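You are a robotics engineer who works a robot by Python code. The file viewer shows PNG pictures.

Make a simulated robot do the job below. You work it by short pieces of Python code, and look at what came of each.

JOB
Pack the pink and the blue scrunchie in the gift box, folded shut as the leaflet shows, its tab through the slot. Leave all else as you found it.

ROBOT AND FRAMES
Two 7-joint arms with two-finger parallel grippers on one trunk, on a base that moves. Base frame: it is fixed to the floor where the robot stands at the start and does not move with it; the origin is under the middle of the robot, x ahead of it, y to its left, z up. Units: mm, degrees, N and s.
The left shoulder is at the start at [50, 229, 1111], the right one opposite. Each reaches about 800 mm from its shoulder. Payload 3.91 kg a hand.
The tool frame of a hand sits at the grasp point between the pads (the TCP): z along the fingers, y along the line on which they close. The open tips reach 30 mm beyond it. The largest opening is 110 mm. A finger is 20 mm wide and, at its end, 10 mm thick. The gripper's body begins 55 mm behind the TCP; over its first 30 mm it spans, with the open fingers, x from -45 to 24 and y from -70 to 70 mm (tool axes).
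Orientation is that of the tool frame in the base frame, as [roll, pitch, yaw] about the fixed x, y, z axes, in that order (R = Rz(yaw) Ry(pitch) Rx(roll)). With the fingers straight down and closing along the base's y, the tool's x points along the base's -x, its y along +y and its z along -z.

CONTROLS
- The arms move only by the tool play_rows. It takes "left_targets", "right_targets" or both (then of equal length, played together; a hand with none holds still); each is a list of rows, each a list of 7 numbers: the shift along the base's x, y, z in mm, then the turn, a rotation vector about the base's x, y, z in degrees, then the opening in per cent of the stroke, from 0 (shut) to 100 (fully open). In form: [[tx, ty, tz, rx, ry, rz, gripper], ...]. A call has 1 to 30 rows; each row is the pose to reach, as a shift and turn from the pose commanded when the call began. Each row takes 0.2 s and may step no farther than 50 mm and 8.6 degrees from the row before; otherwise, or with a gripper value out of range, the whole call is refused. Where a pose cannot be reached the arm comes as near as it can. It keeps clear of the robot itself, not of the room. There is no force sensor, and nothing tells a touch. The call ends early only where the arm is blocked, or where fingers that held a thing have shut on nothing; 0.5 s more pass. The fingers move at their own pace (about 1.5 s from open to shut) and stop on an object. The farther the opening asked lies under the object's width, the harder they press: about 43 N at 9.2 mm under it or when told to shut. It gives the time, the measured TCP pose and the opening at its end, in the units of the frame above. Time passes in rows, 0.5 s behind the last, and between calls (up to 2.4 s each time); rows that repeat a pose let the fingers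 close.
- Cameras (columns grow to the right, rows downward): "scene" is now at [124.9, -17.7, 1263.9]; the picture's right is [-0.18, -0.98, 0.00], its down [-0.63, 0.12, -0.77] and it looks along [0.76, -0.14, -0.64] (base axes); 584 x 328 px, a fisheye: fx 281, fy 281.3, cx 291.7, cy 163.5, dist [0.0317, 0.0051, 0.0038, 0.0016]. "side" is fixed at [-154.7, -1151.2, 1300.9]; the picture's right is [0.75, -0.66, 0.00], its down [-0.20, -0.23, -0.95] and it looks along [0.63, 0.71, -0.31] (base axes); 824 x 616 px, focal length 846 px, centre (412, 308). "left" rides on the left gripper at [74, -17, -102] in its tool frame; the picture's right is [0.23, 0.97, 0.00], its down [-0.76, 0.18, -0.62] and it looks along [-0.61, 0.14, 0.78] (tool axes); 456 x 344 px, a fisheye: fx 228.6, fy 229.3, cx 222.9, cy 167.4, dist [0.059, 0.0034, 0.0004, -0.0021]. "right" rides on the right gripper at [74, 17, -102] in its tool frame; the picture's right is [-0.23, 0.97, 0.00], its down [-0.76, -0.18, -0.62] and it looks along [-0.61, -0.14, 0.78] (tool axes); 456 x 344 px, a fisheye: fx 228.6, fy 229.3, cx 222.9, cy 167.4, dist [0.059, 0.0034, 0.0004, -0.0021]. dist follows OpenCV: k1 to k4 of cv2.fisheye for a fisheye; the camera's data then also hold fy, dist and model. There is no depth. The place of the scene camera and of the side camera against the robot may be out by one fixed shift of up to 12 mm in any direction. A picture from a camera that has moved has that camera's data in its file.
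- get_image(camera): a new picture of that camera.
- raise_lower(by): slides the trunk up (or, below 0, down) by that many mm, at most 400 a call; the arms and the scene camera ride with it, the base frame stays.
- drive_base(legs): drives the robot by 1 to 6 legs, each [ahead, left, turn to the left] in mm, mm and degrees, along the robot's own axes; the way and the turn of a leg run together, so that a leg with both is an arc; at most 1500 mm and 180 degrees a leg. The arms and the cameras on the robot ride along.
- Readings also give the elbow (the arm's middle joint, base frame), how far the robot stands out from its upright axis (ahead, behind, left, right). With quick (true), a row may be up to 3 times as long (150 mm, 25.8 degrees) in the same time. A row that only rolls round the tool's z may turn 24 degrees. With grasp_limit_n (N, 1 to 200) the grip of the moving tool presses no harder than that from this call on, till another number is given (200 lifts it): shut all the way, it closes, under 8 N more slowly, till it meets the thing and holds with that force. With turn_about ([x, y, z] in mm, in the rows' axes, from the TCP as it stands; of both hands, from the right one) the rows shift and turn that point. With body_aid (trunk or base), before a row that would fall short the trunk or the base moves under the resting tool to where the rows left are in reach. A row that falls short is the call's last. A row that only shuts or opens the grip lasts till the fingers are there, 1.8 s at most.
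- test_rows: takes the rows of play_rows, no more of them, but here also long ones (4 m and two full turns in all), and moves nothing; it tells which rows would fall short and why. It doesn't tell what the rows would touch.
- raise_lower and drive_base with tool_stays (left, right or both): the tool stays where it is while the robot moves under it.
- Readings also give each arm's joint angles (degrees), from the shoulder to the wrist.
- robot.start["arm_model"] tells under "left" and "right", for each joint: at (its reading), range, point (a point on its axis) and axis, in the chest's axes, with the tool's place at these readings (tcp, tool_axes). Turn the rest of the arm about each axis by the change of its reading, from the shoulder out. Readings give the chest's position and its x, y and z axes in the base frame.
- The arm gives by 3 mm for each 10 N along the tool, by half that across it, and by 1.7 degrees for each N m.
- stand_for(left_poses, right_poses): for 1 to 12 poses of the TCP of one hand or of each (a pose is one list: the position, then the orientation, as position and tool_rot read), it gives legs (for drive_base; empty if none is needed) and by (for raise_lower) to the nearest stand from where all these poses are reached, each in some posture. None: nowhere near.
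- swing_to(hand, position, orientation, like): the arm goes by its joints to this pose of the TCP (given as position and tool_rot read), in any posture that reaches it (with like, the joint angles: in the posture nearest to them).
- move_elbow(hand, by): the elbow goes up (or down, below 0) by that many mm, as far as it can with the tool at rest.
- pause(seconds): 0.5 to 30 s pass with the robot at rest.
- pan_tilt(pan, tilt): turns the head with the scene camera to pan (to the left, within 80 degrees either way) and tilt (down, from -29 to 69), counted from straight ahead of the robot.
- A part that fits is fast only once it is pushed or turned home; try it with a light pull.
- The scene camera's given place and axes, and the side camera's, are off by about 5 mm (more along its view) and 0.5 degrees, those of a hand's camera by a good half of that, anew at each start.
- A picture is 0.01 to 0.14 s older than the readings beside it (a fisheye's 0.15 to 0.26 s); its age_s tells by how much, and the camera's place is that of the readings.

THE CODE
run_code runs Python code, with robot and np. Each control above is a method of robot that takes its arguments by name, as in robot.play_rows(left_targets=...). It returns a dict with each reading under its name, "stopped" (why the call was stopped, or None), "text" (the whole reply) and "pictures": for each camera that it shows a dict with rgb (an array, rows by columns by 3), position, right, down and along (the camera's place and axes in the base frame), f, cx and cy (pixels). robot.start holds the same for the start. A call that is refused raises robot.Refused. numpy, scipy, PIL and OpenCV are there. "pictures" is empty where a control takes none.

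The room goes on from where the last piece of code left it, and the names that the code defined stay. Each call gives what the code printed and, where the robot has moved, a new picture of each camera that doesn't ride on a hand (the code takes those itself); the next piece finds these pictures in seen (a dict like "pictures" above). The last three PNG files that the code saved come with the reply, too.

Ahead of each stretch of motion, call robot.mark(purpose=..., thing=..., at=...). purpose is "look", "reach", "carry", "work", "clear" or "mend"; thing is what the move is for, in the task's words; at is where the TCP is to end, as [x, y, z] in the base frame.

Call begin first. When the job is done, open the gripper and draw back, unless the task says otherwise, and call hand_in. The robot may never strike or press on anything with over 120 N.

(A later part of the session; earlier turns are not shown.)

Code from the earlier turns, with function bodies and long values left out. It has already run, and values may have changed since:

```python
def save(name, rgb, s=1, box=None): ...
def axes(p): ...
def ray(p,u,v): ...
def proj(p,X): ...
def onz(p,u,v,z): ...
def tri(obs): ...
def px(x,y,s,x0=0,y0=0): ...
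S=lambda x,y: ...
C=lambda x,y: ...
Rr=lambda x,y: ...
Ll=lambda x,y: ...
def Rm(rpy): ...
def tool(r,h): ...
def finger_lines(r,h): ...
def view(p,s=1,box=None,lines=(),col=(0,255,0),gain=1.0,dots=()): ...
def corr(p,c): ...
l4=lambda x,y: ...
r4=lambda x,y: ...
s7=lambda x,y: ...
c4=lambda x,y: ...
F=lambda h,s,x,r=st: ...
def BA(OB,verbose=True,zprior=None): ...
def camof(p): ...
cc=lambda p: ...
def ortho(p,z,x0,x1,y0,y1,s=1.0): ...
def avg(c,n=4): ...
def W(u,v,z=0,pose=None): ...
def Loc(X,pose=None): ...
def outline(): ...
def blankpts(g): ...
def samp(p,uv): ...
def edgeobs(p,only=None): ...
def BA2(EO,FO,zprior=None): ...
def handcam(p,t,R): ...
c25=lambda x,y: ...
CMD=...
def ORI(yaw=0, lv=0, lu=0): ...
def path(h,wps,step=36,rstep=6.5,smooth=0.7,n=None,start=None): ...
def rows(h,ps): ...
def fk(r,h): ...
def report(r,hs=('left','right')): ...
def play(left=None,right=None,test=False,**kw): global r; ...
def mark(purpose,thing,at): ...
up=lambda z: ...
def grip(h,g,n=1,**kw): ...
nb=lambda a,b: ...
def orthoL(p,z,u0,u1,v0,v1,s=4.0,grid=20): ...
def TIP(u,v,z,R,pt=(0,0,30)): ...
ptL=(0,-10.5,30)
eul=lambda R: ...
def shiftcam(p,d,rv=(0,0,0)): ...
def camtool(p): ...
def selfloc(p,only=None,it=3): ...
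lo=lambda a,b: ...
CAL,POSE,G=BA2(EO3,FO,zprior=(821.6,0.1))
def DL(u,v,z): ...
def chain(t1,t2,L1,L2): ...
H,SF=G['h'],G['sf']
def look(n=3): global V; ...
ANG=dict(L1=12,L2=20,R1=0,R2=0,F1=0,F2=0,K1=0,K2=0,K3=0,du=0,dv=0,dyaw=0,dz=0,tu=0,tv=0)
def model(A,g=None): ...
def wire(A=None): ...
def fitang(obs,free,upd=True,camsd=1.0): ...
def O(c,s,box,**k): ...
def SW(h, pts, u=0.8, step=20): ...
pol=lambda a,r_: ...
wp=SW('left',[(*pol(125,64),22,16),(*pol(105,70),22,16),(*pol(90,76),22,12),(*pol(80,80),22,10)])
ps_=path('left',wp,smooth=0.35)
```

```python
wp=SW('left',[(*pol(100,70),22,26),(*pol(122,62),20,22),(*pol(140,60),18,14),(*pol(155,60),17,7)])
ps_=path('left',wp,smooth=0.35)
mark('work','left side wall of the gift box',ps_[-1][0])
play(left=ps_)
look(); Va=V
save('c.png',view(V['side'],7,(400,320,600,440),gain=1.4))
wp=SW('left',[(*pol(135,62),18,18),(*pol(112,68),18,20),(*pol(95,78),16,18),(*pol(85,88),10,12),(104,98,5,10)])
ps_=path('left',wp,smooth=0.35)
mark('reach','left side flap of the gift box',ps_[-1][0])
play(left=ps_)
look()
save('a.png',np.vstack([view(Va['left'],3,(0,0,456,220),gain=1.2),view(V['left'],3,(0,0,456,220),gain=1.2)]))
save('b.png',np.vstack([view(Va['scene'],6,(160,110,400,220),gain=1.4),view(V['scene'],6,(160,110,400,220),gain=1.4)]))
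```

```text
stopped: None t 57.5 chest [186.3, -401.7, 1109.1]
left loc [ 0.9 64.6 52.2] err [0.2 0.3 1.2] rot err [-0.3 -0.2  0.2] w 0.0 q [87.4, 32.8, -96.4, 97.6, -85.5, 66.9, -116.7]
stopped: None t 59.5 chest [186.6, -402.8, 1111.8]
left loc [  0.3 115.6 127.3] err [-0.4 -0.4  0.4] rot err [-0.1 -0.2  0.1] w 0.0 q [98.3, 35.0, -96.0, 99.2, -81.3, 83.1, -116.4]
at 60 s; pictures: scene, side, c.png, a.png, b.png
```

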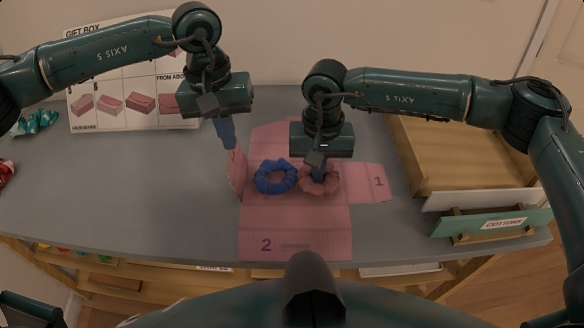

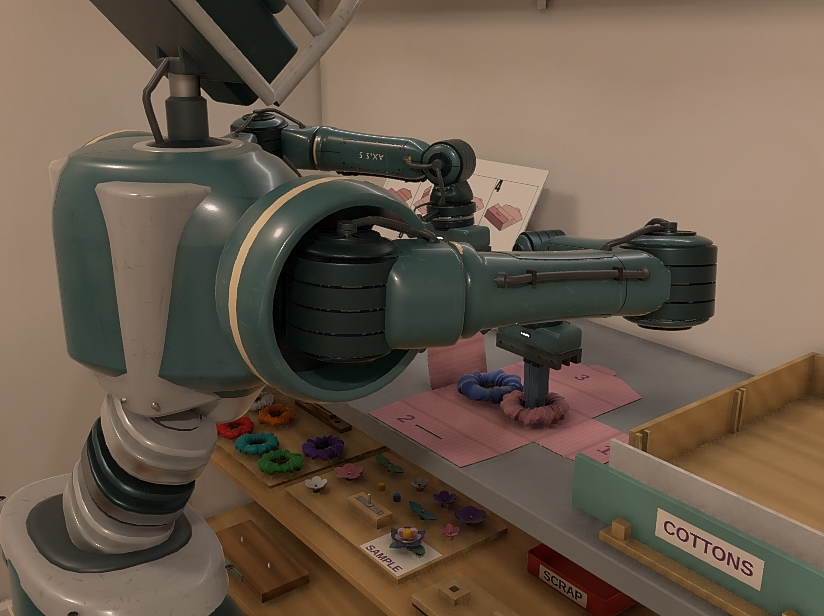

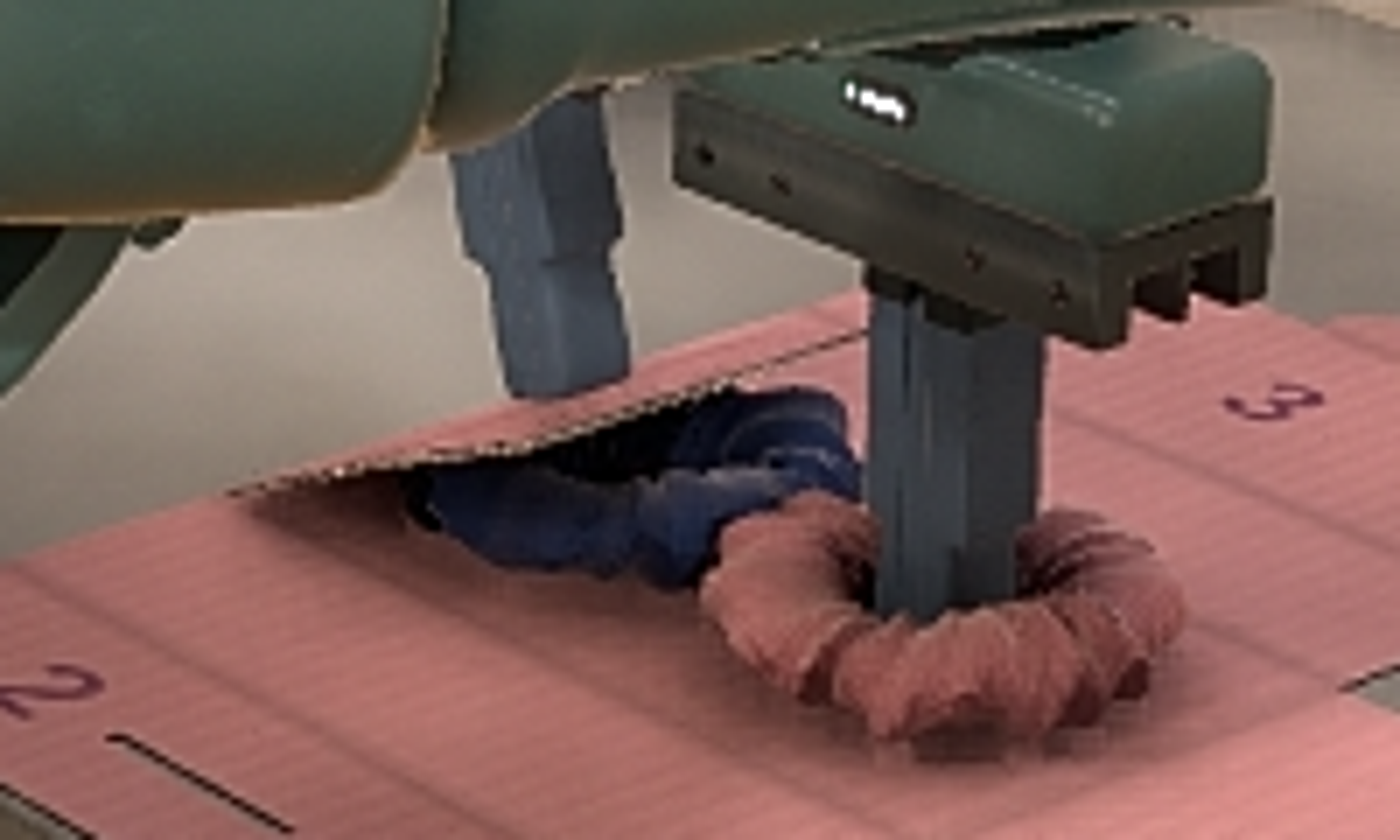

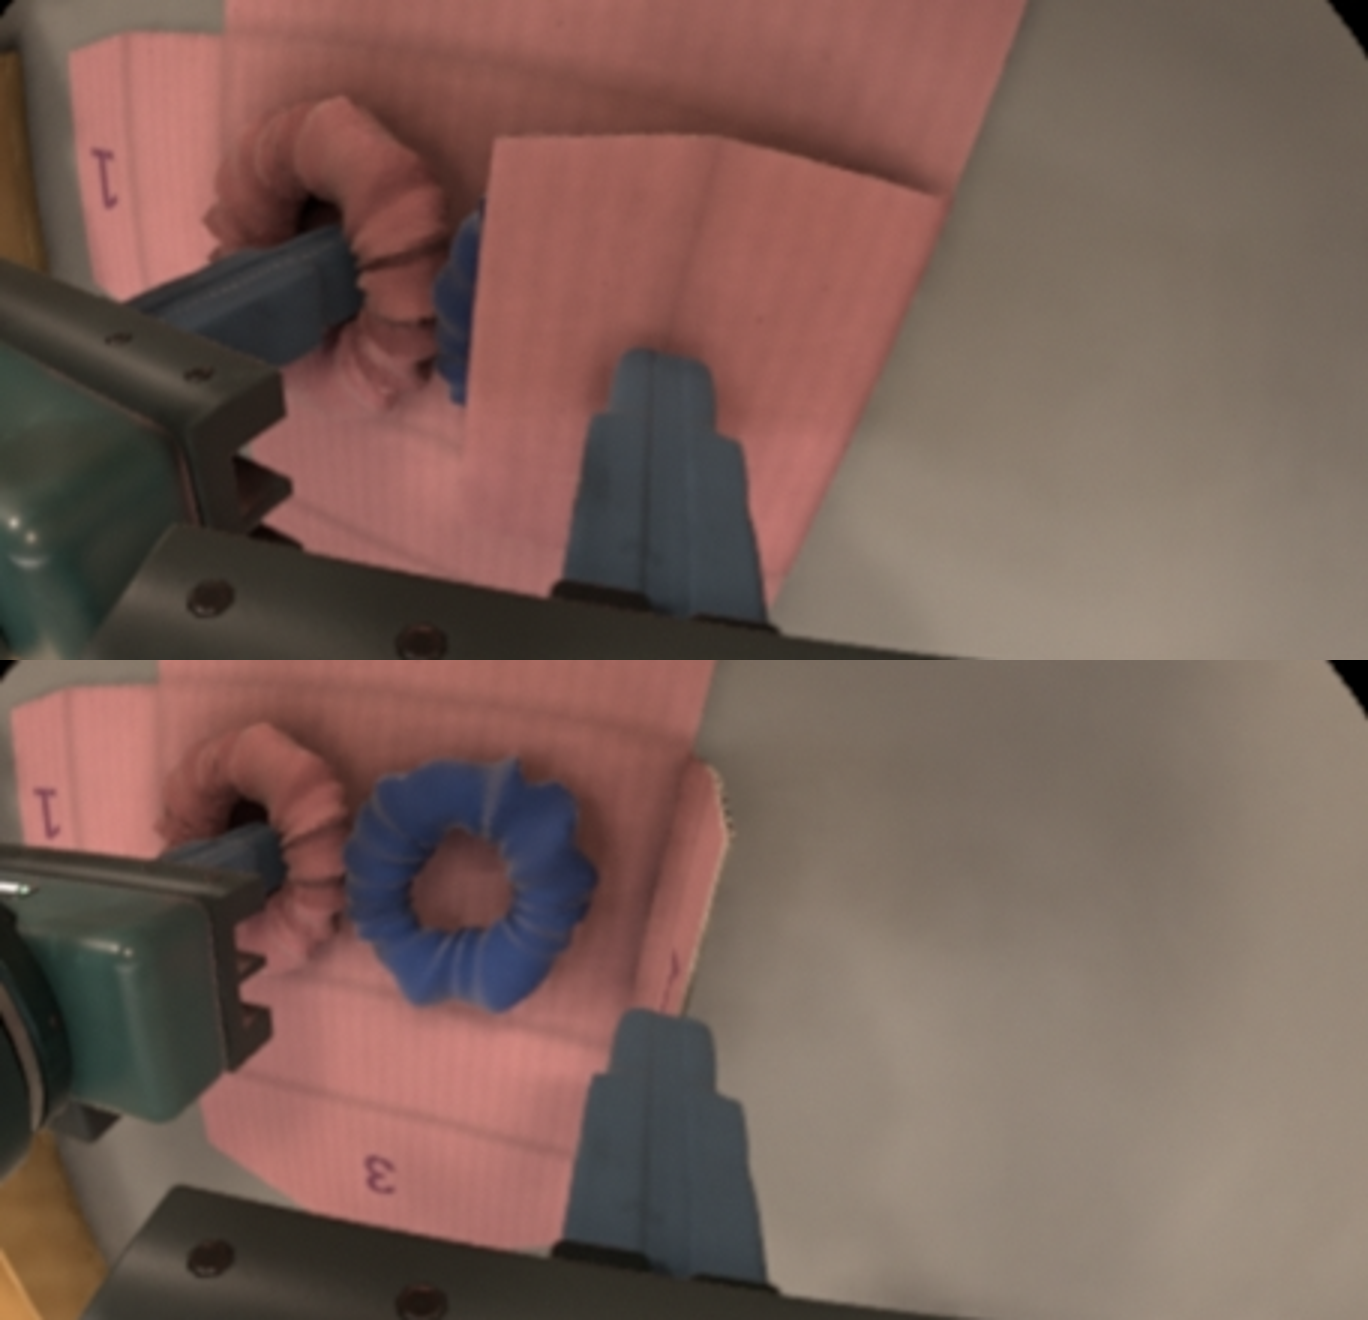

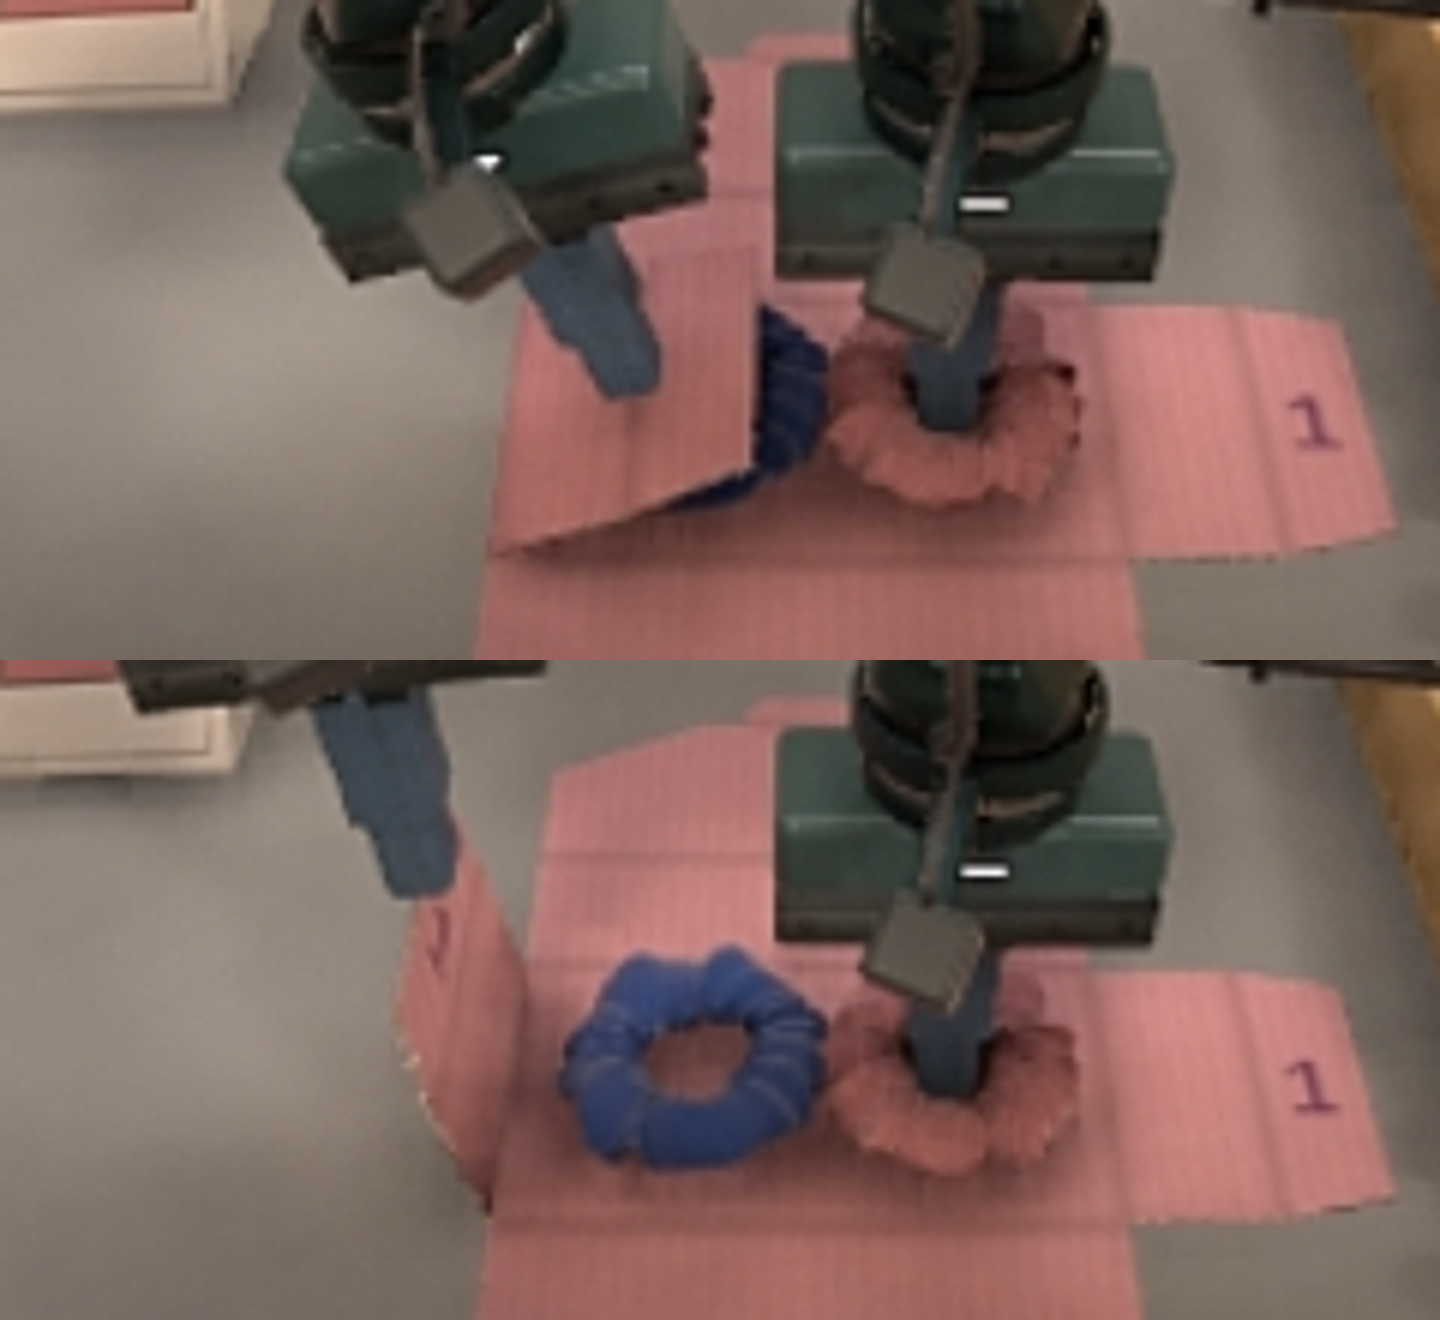

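```python
Vb=V; V=Va; ANG.update(L1=150,L2=8)
fitang(O('left',3,(0,0),L1n=(722,135),L2n=(495,137),R2n=(69,52))+O('scene',6,(160,110),L2n=(754,466),L1n=(628,518),B_nL=(486,555),B_nR=(1128,555),R2n=(1397,528),R2f=(1341,321),K2L=(553,107)),['L1','L2'])
V=Vb; ANG.update(L1=80,L2=0)
fitang(O('left',3,(0,0),B_nL=(695,93),L2n=(726,176),R2n=(11,48))+O('scene',6,(160,110),L2n=(397,347),B_nL=(486,560),B_nR=(1128,562),R2n=(1395,538),R2f=(1340,328),K2L=(553,114)),['L1','L2'])
print(Loc(model(ANG)['L2n']),Loc(CMD['left'][0]+CMD['left'][1]@np.array([0,0,30])))
```

```text
{'L1': 153.1, 'L2': 5.5} res px [0.7 0.6 0.4 0.6 1.  0.1 0.4 0.7 0.6 0.1] cam [-0.3 -0.2 -0.6 -0.1  0.1 -0.3]
{'L1': 78.9, 'L2': 5.4} res px [0.8 0.4 0.6 0.5 0.2 0.2 0.2 0.6 0.3] cam [ 1.  -0.3  0.5  0.1  0.  -0.4]
[-46.7 114.   91.1] [  0.7 113.4  97.1]
at 60 s; pictures: none, as the robot has not moved
```

```python
def PW(h,pts,u=0.8,step=12):
    # (|v|, z, opening mm[, lean]) of the inner finger's pad edge, for a side flap
    s=1 if h=='left' else -1; out=[]
    for q in pts:
        R=ORI(0,s*(q[3] if len(q)>3 else 0)); out.append((TIP(u+ANG['du'],s*q[0]+ANG['dv'],q[1],R,(0,-s*q[2]/2,30)),R,q[2]/1.1,step))
    return out
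b_=G['b']
ps_=path('left',PW('left',[(121,96,50)]),smooth=0.3)
mark('reach','left side flap of the gift box',ps_[-1][0])
play(left=ps_)
pa=avg('left',2)
def edgept(t1,t2):
    if t1+t2<180: c=chain(t1,t2,H,SF); return (b_+c[0]+5.5,c[1]-(1.8 if t2<20 else 0),50)
    c=chain(t1,t2,H,SF-5.5); return (b_+c[0],c[1]+1,50)
seq=[(81,0),(90,4),(99,10),(102,22),(104,38),(105,55),(105,72),(104,88),(102,100)]
ps_=[list(w[:3]) for w in PW('left',[edgept(*q) for q in seq])]
print([np.round(edgept(*q)[:2],1) for q in seq])
mark('work','left side flap of the gift box',ps_[-1][0])
play(left=ps_)
look()
save('a.png',np.vstack([view(pa,3,(0,0,456,220),gain=1.2),view(V['left'],3,(0,0,456,220),gain=1.2)]))
save('b.png',view(V['scene'],6,(160,110,400,220),gain=1.4))
save('c.png',view(V['side'],7,(400,320,600,440),gain=1.4))
```

```text
stopped: None t 61.1 chest [186.6, -402.8, 1111.8]
left loc [  0.3 145.8 126. ] err [-0.4  0.8  0. ] rot err [-0.1 -0.2  0. ] w 50.6 q [99.4, 36.9, -97.6, 99.8, -82.9, 86.7, -117.8]
[array([120.9,  89.4]), array([103.7,  90.4]), array([85.3, 87.7]), array([73.3, 84.4]), array([62.5, 75.5]), array([55.6, 64.4]), array([53.2, 53. ]), array([54.8, 45. ]), array([58.3, 39.7])]
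stopped: None t 63.3 chest [185.1, -402.3, 1109.7]
left loc [-0.4 81.9 70.9] err [-1.  -0.4  1.2] rot err [-0.2 -0.2  0. ] w 50.6 q [94.3, 26.2, -100.8, 95.2, -86.9, 80.6, -111.7]
at 63 s; pictures: scene, side, a.png, b.png, c.png
```

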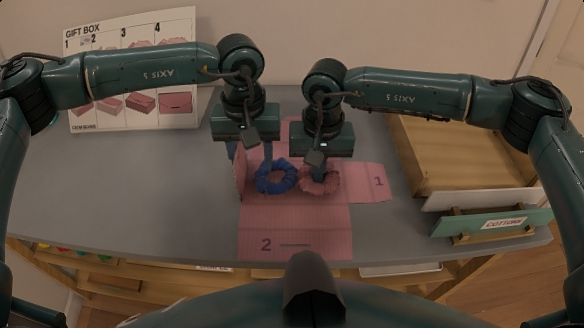

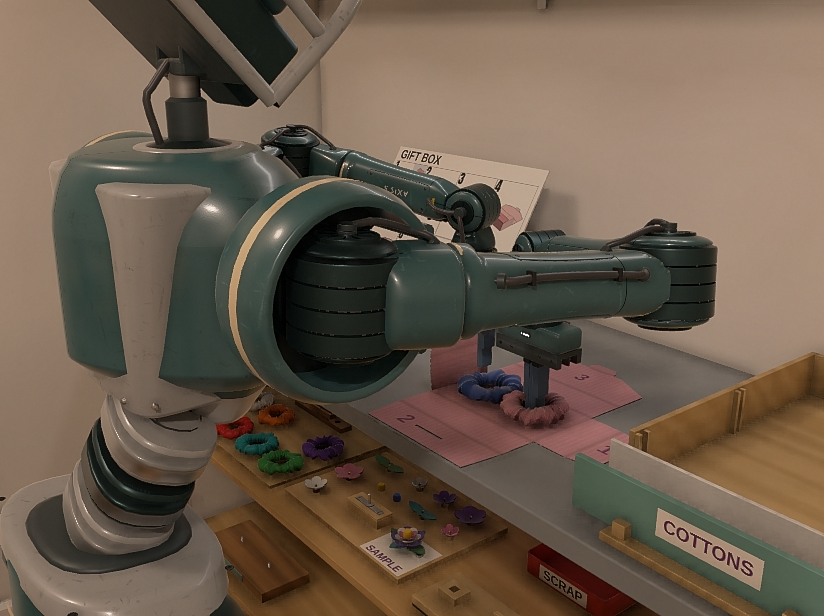

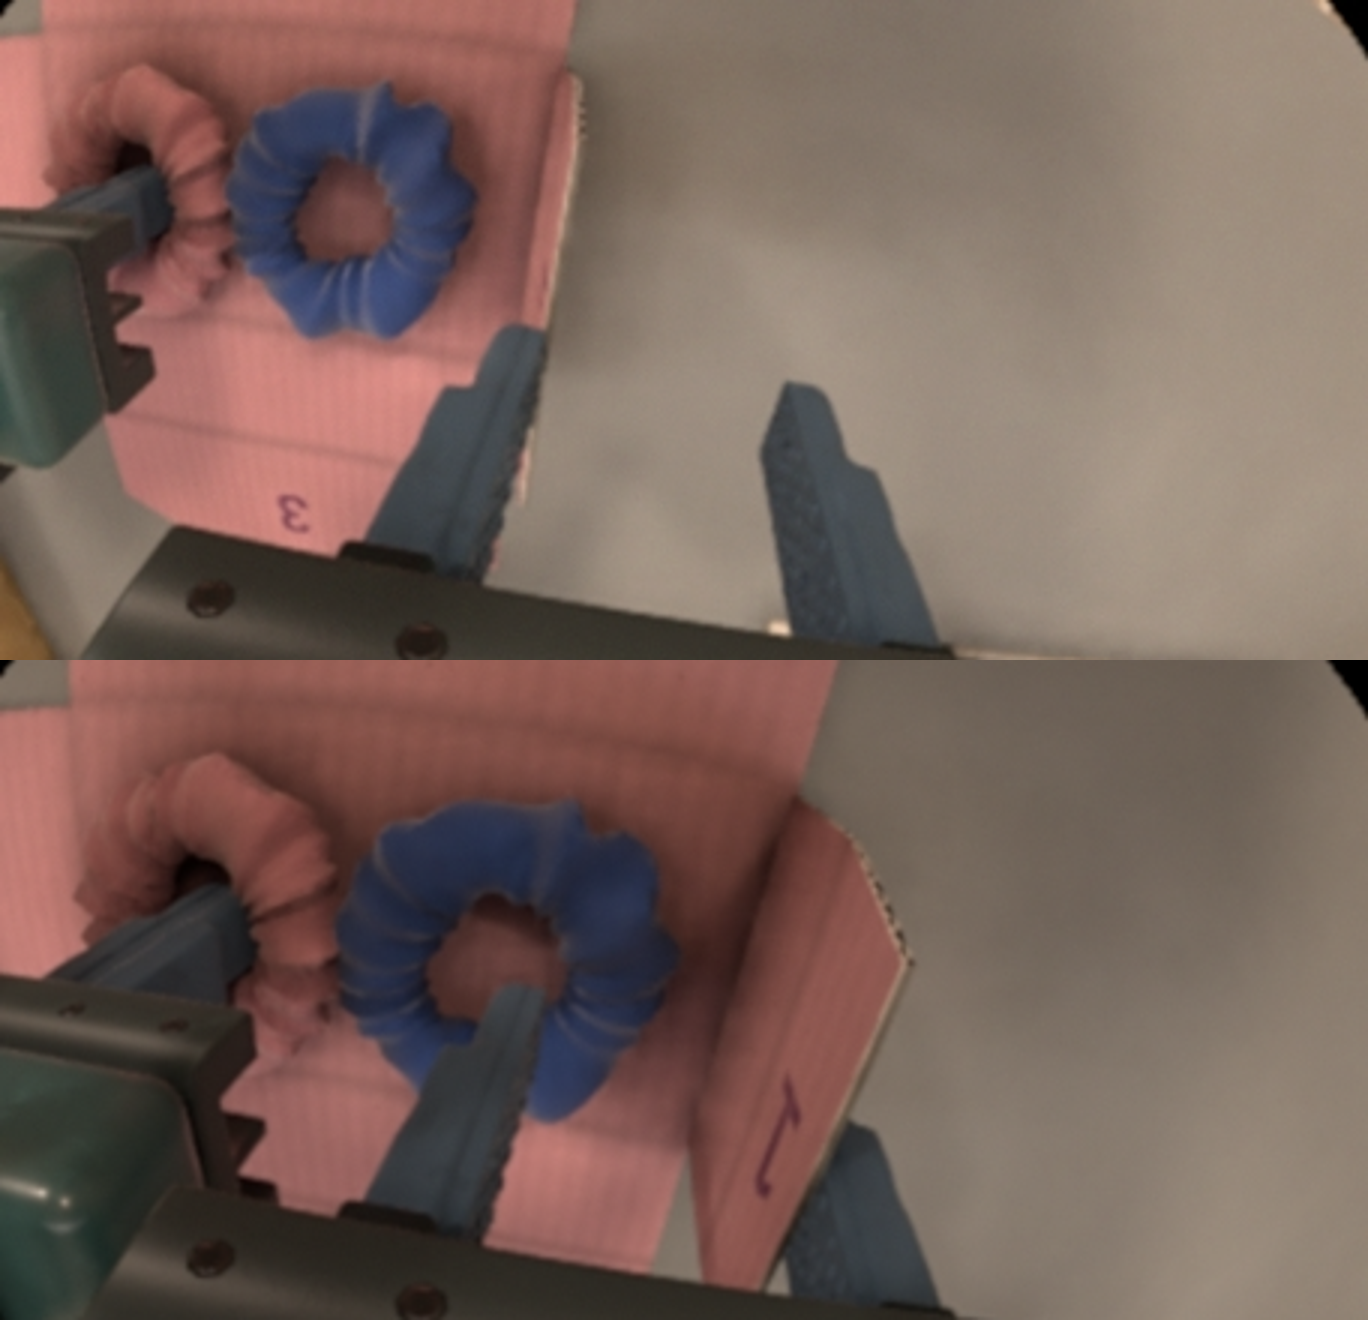

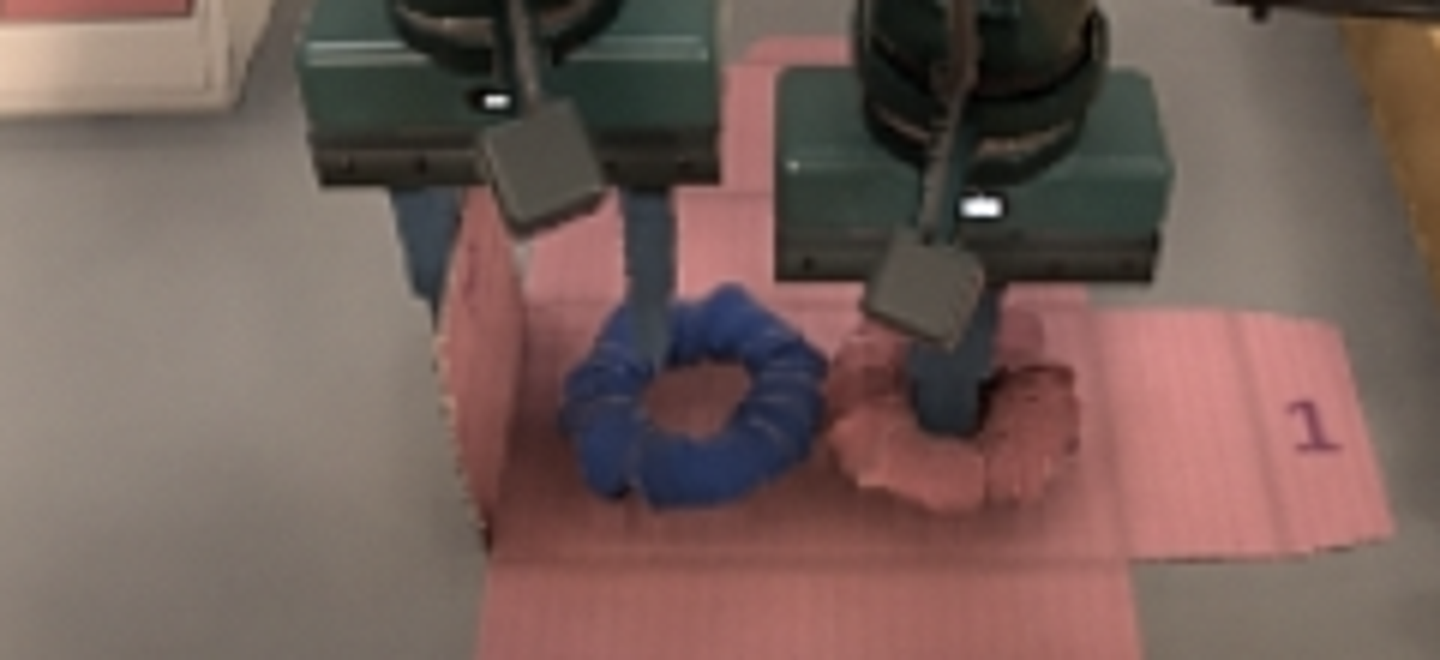

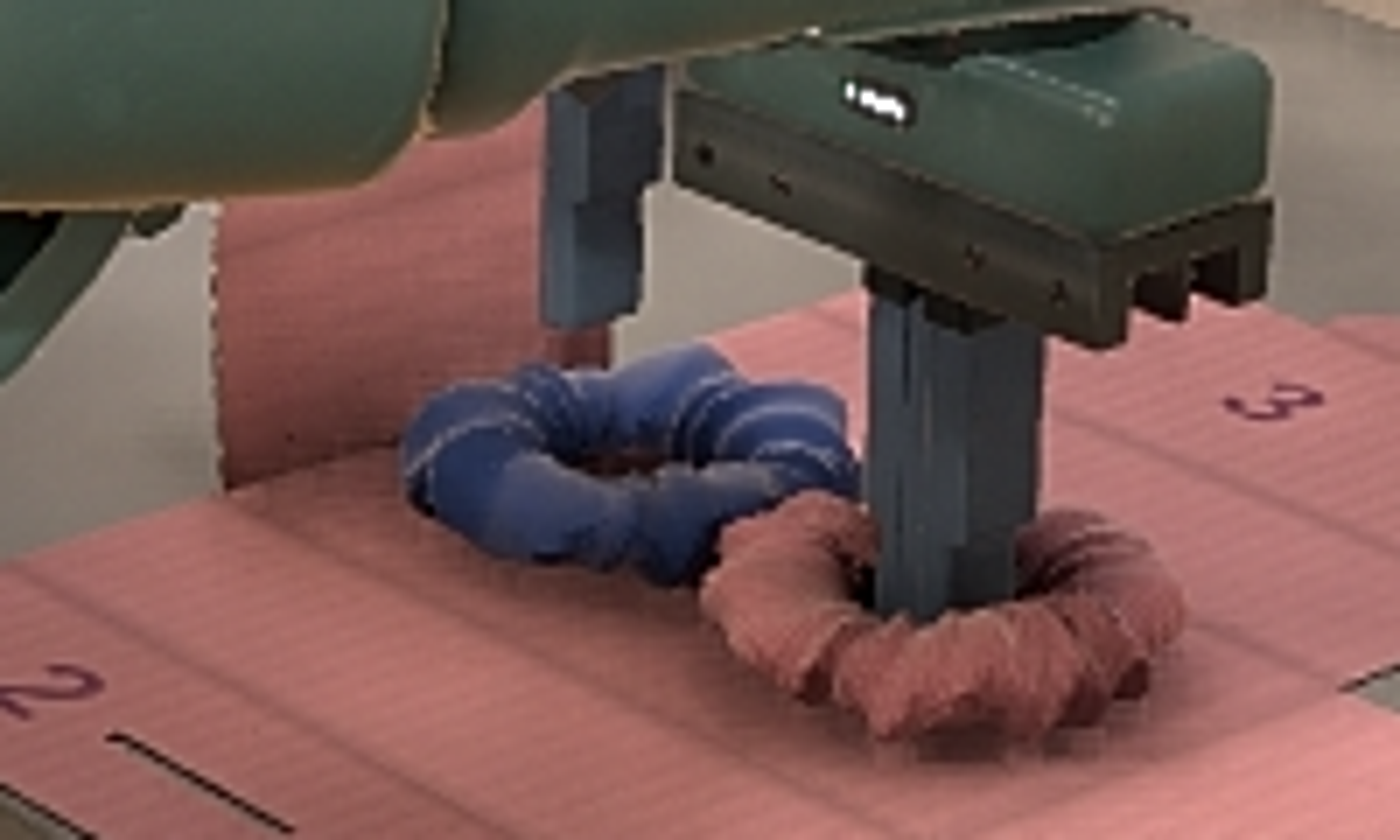

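```python
V['x']=pa; ANG.update(L1=78,L2=0)
fitang(O('x',3,(0,0),B_nL=(567,66),L2n=(579,131),L2f=(523,503)),['L1'],camsd=0.7)
print(Loc(model(ANG)['L2n']))
V['x']=Vb['left']
fitang(O('x',3,(0,0),B_nL=(695,93),L2n=(726,176),R2n=(11,48)),['L1'],camsd=0.7)
print(Loc(model(ANG)['L2n']))
fitang(O('left',3,(0,0),B_nL=(800,135),L1n=(843,174),L2n=(902,302))+O('scene',6,(160,110),L2n=(443,340),B_nL=(488,556)),['L1','L2'],camsd=0.7)
print(Loc(model(ANG)['L2n']),Loc(model(ANG)['L1n']))
save('a.png',np.hstack([view(Vb['left'],7,(180,10,280,180),gain=1.2),view(pa,7,(130,10,230,180),gain=1.2)]))
```

```text
{'L1': 79.8} res px [2.8 1.3 0.5] cam [3.  0.6 0.5]
[-46.7 116.2  90.8]
{'L1': 81.3} res px [0.7 0.5 0.7] cam [ 0.9 -0.3  0.3]
[-46.7 113.8  91.2]
{'L1': 90.8, 'L2': -3.6} res px [1.  0.3 0.3 0.5 0.4] cam [ 1.1 -0.9  0.1 -0.3  0.  -0.3]
[-46.7 101.2  92.2] [-54.7  99.2  52.7]
at 63 s; pictures: a.png
```

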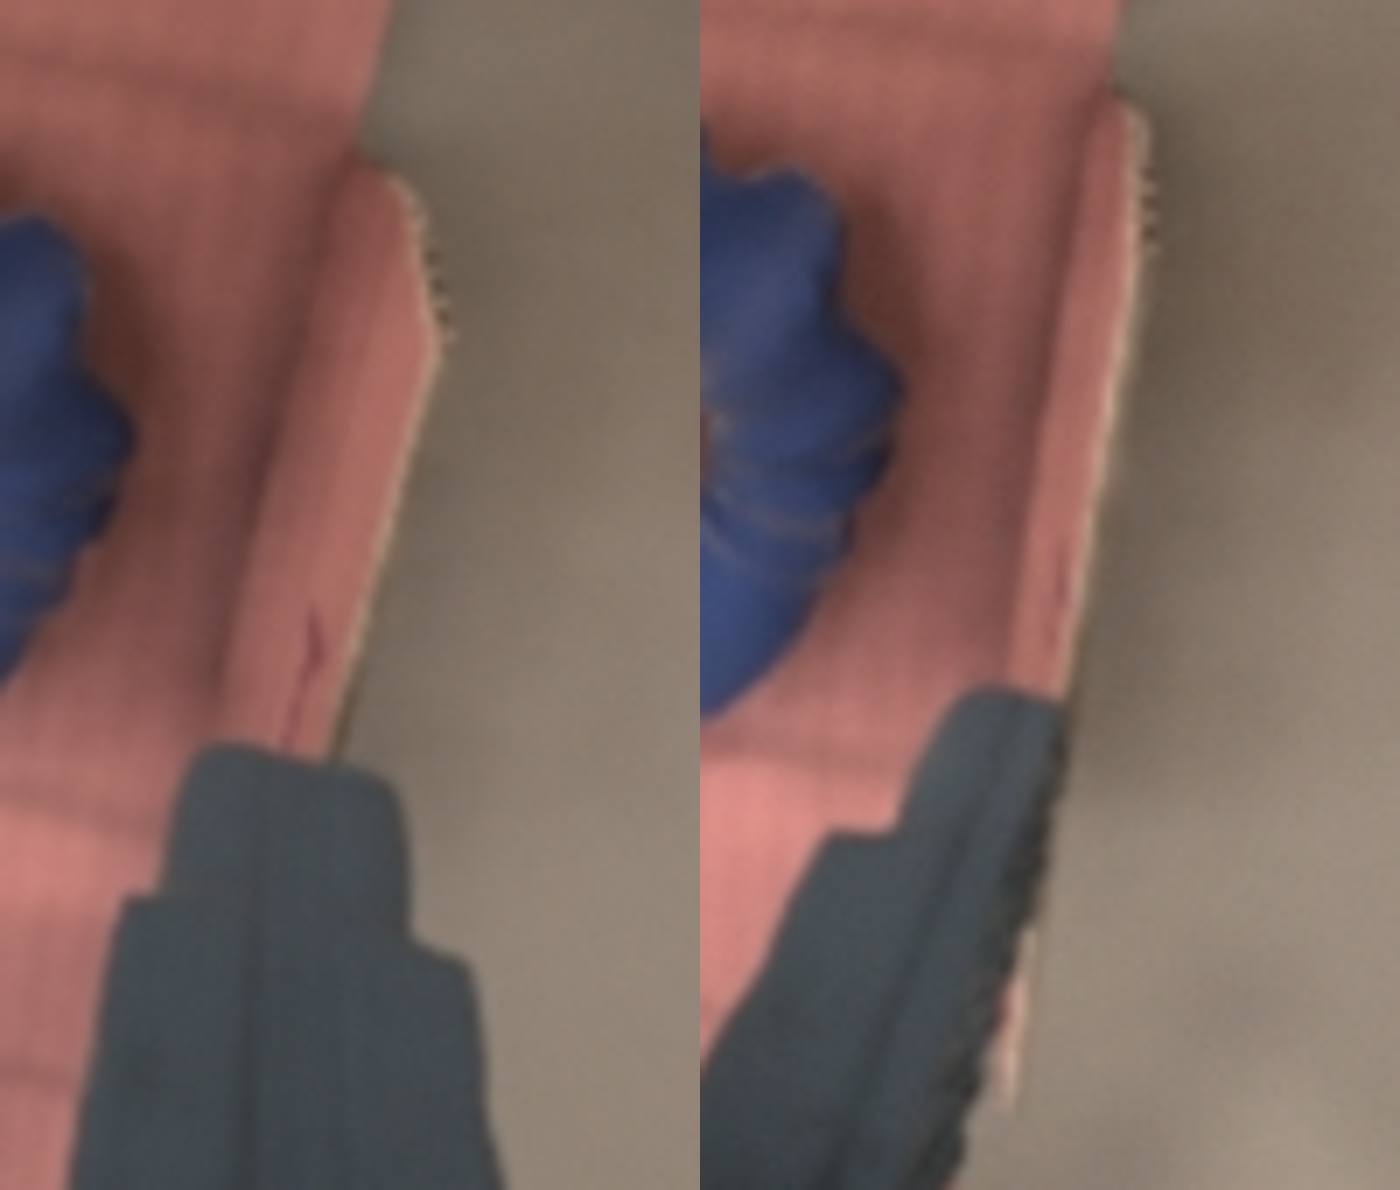

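```python
ps_=path('left',PW('left',[(98,94,50),(124,96,50)],step=22),smooth=0.35)
mark('mend','left side flap of the gift box',ps_[-1][0])
play(left=ps_)
look()
def atcmd(h,p=None):
    return cc(handcam(p or V[h],CMD[h][0],CMD[h][1]))
def cmdfingers(h):
    return finger_lines({h+'_position':CMD[h][0],h+'_tool_rot':eul(CMD[h][1]),h+'_width':CMD[h][2]*1.1+1},h)
save('a.png',view(atcmd('left'),7,(130,10,280,180),[[W(-50,v,91),W(50,v,91)] for v in (112.5,122.5)],gain=1.2))
```

```text
stopped: None t 64.9 chest [185.1, -402.4, 1109.7]
left loc [ -0.5 147.4 126.7] err [-1.2 -0.6  0.7] rot err [-0.2 -0.2  0. ] w 50.6 q [99.6, 37.4, -97.6, 100.0, -82.8, 86.7, -118.2]
at 65 s; pictures: scene, side, a.png
```

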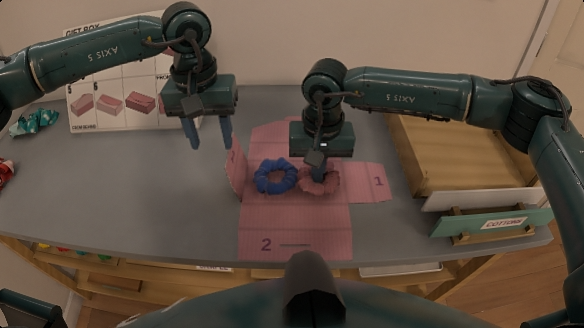

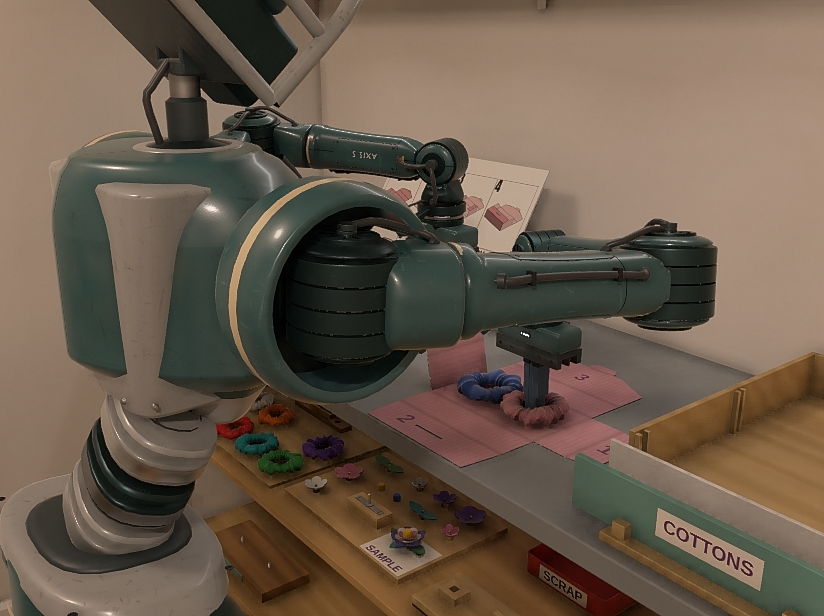

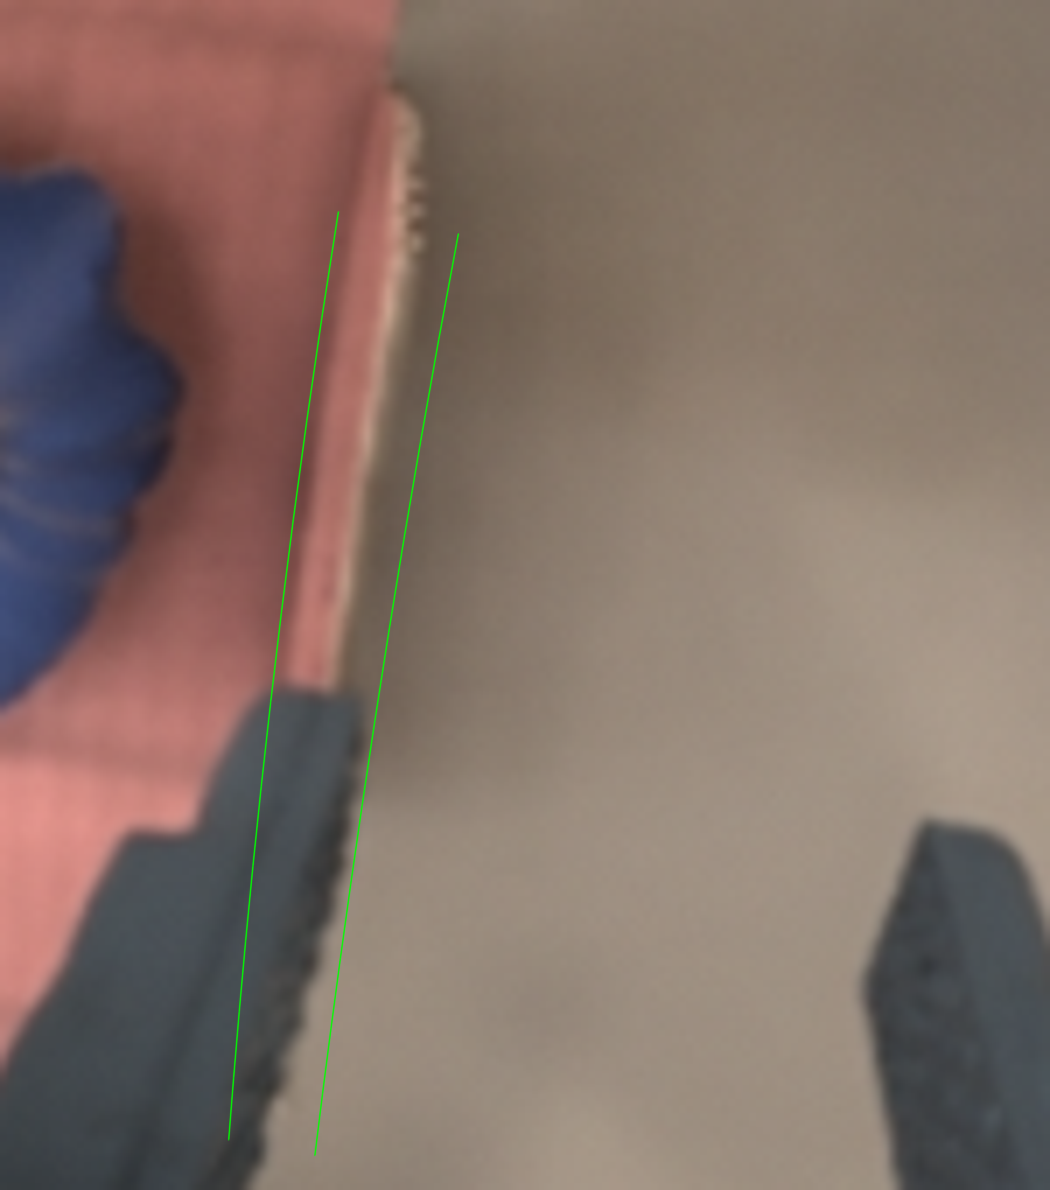

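```python
def edgept(t1,t2,off=8.5,pz=2.5):
    c=chain(t1,t2,H,SF); return (b_+c[0]+off,c[1]-pz,50)
pts_=[(128,93,50),(128,88,50),(126,88,50)]+[edgept(*q) for q in [(84,3),(91,7),(98,12),(101,24),(102,36)]]
print(np.round(pts_,1))
ps_=[list(w[:3]) for w in PW('left',pts_)]
mark('work','left side flap of the gift box',ps_[-1][0])
play(left=ps_)
look()
save('a.png',view(V['left'],3,(0,0,456,220),gain=1.2))
save('b.png',view(V['scene'],6,(160,110,400,220),gain=1.4))
save('c.png',view(V['side'],7,(400,320,600,440),gain=1.4))
```

```text
[[128.   93.   50. ]
 [128.   88.   50. ]
 [126.   88.   50. ]
 [117.   89.5  50. ]
 [103.   89.4  50. ]
 [ 88.5  86.9  50. ]
 [ 76.7  81.7  50. ]
 [ 69.   75.5  50. ]]
stopped: None t 66.9 chest [184.7, -402.6, 1109.9]
left loc [  1.   91.7 109.1] err [ 0.4 -1.3  3.6] rot err [-0.6 -0.1 -0.2] w 50.7 q [97.9, 28.4, -98.6, 96.2, -83.4, 83.8, -113.1]
at 67 s; pictures: scene, side, a.png, b.png, c.png
```

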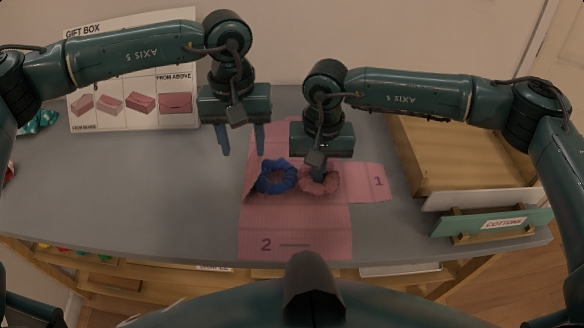

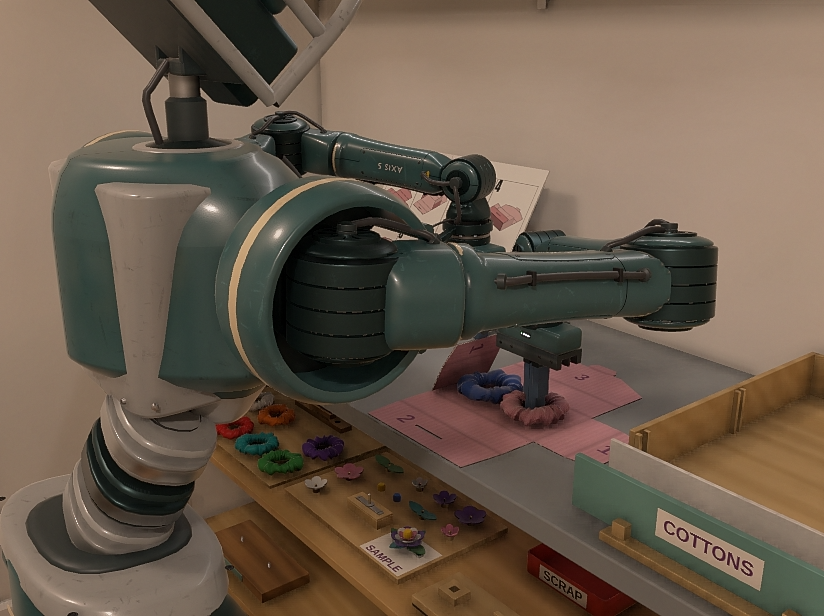

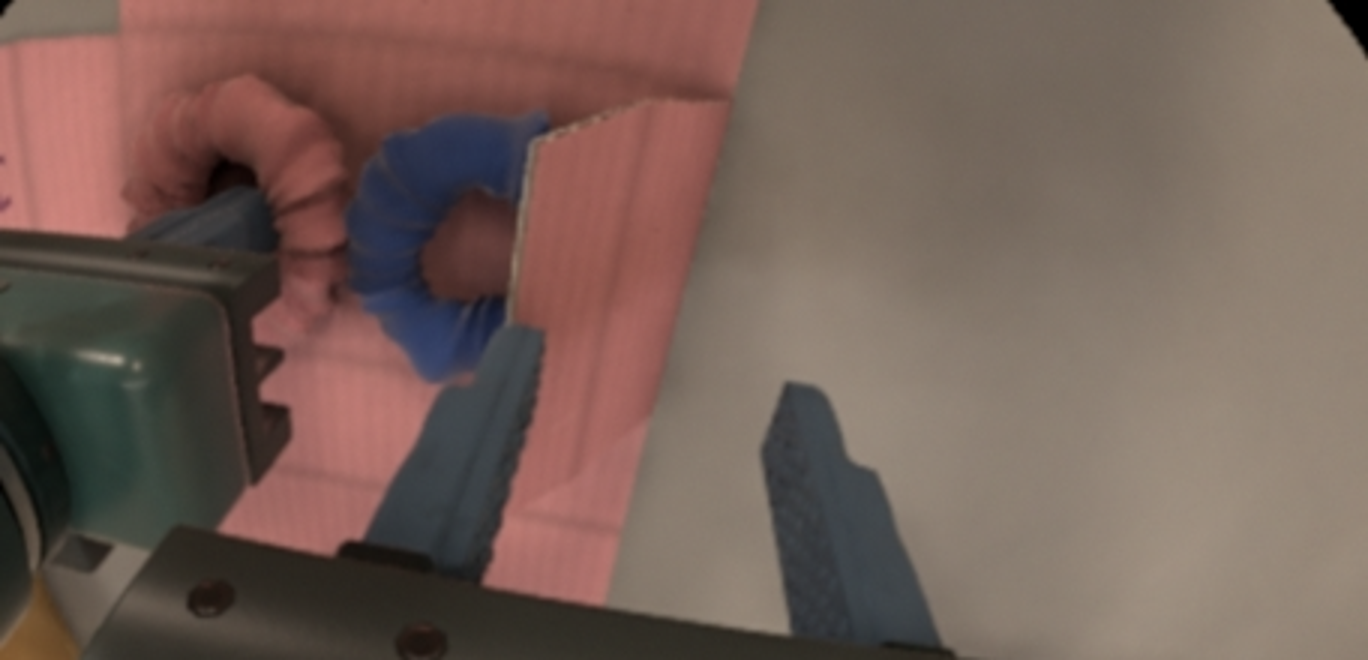

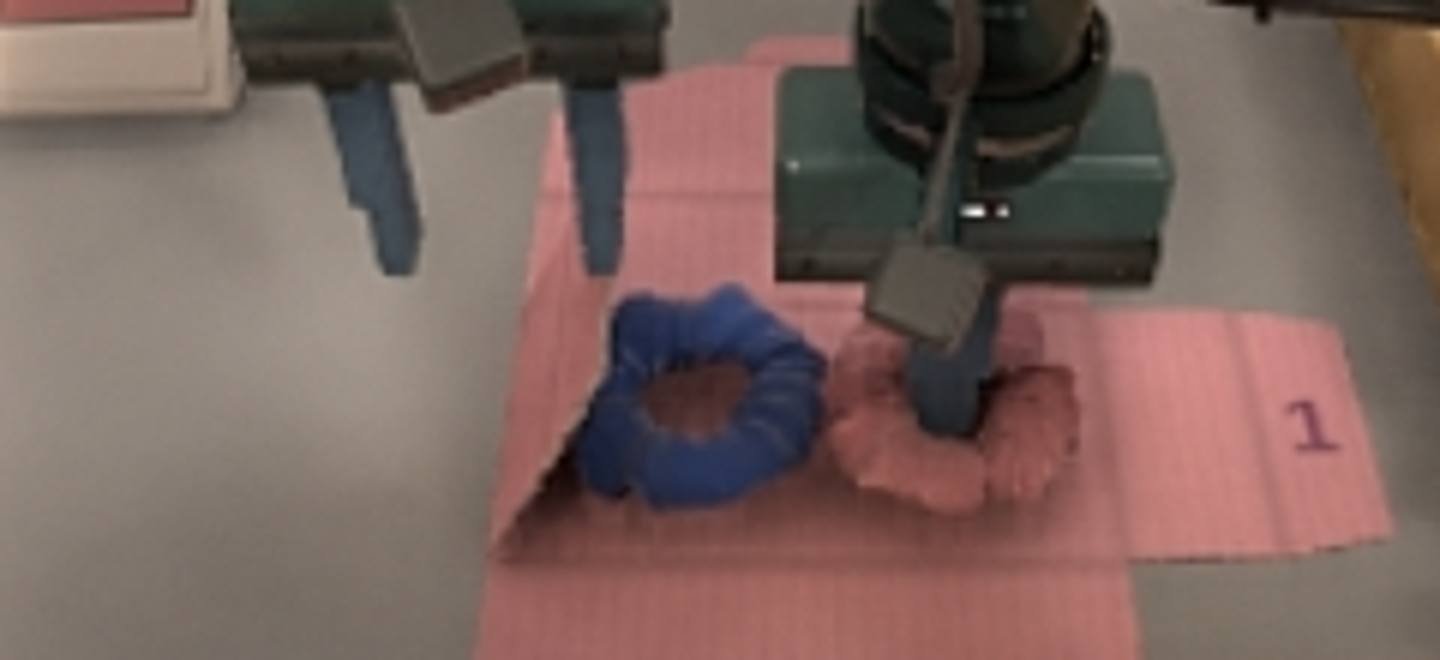

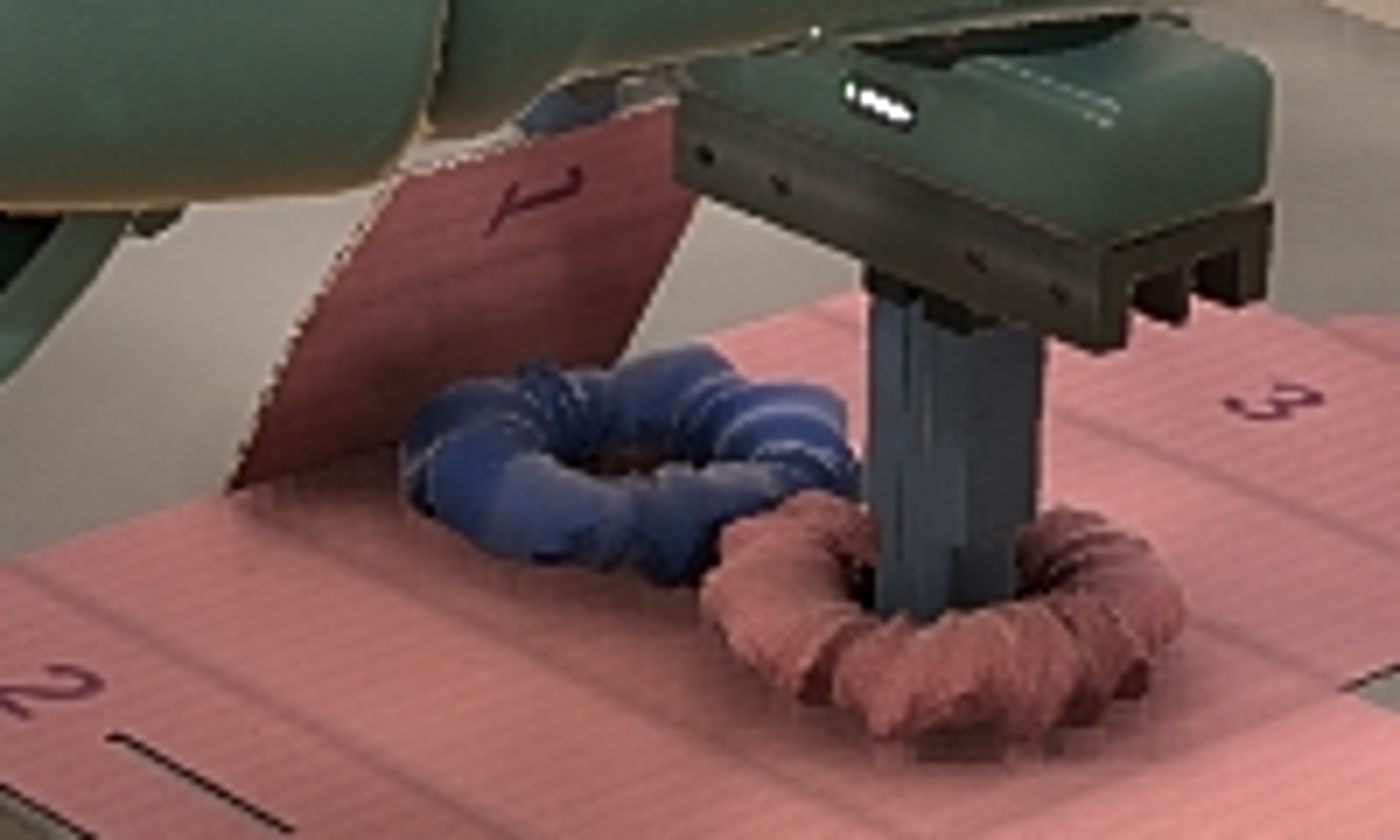

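```python
pts_=[edgept(*q,off=8,pz=2) for q in [(101,44),(100,52),(100,62),(100,72),(100,82),(99,92)]]
print(np.round(pts_,1))
ps_=[list(w[:3]) for w in PW('left',pts_)]
mark('work','left side flap of the gift box',ps_[-1][0])
play(left=ps_)
look()
def three(h='left'):
    save('a.png',view(V[h],3,(0,0,456,220),gain=1.2))
    save('b.png',view(V['scene'],6,(170,110,410,220),gain=1.4))
    save('c.png',view(V['side'],6,(400,320,640,450),gain=1.4))
three()
```

```text
[[66.4 72.4 50. ]
 [64.8 68.5 50. ]
 [62.1 62.1 50. ]
 [60.6 55.4 50. ]
 [60.2 48.5 50. ]
 [61.8 42.5 50. ]]
stopped: None t 68.5 chest [185.0, -402.3, 1109.9]
left loc [ 0.2 86.2 73.9] err [-0.5  0.4  1.5] rot err [-0.3 -0.1  0.1] w 50.7 q [94.4, 27.0, -100.5, 95.6, -86.8, 80.9, -112.0]
at 69 s; pictures: scene, side, a.png, b.png, c.png
```

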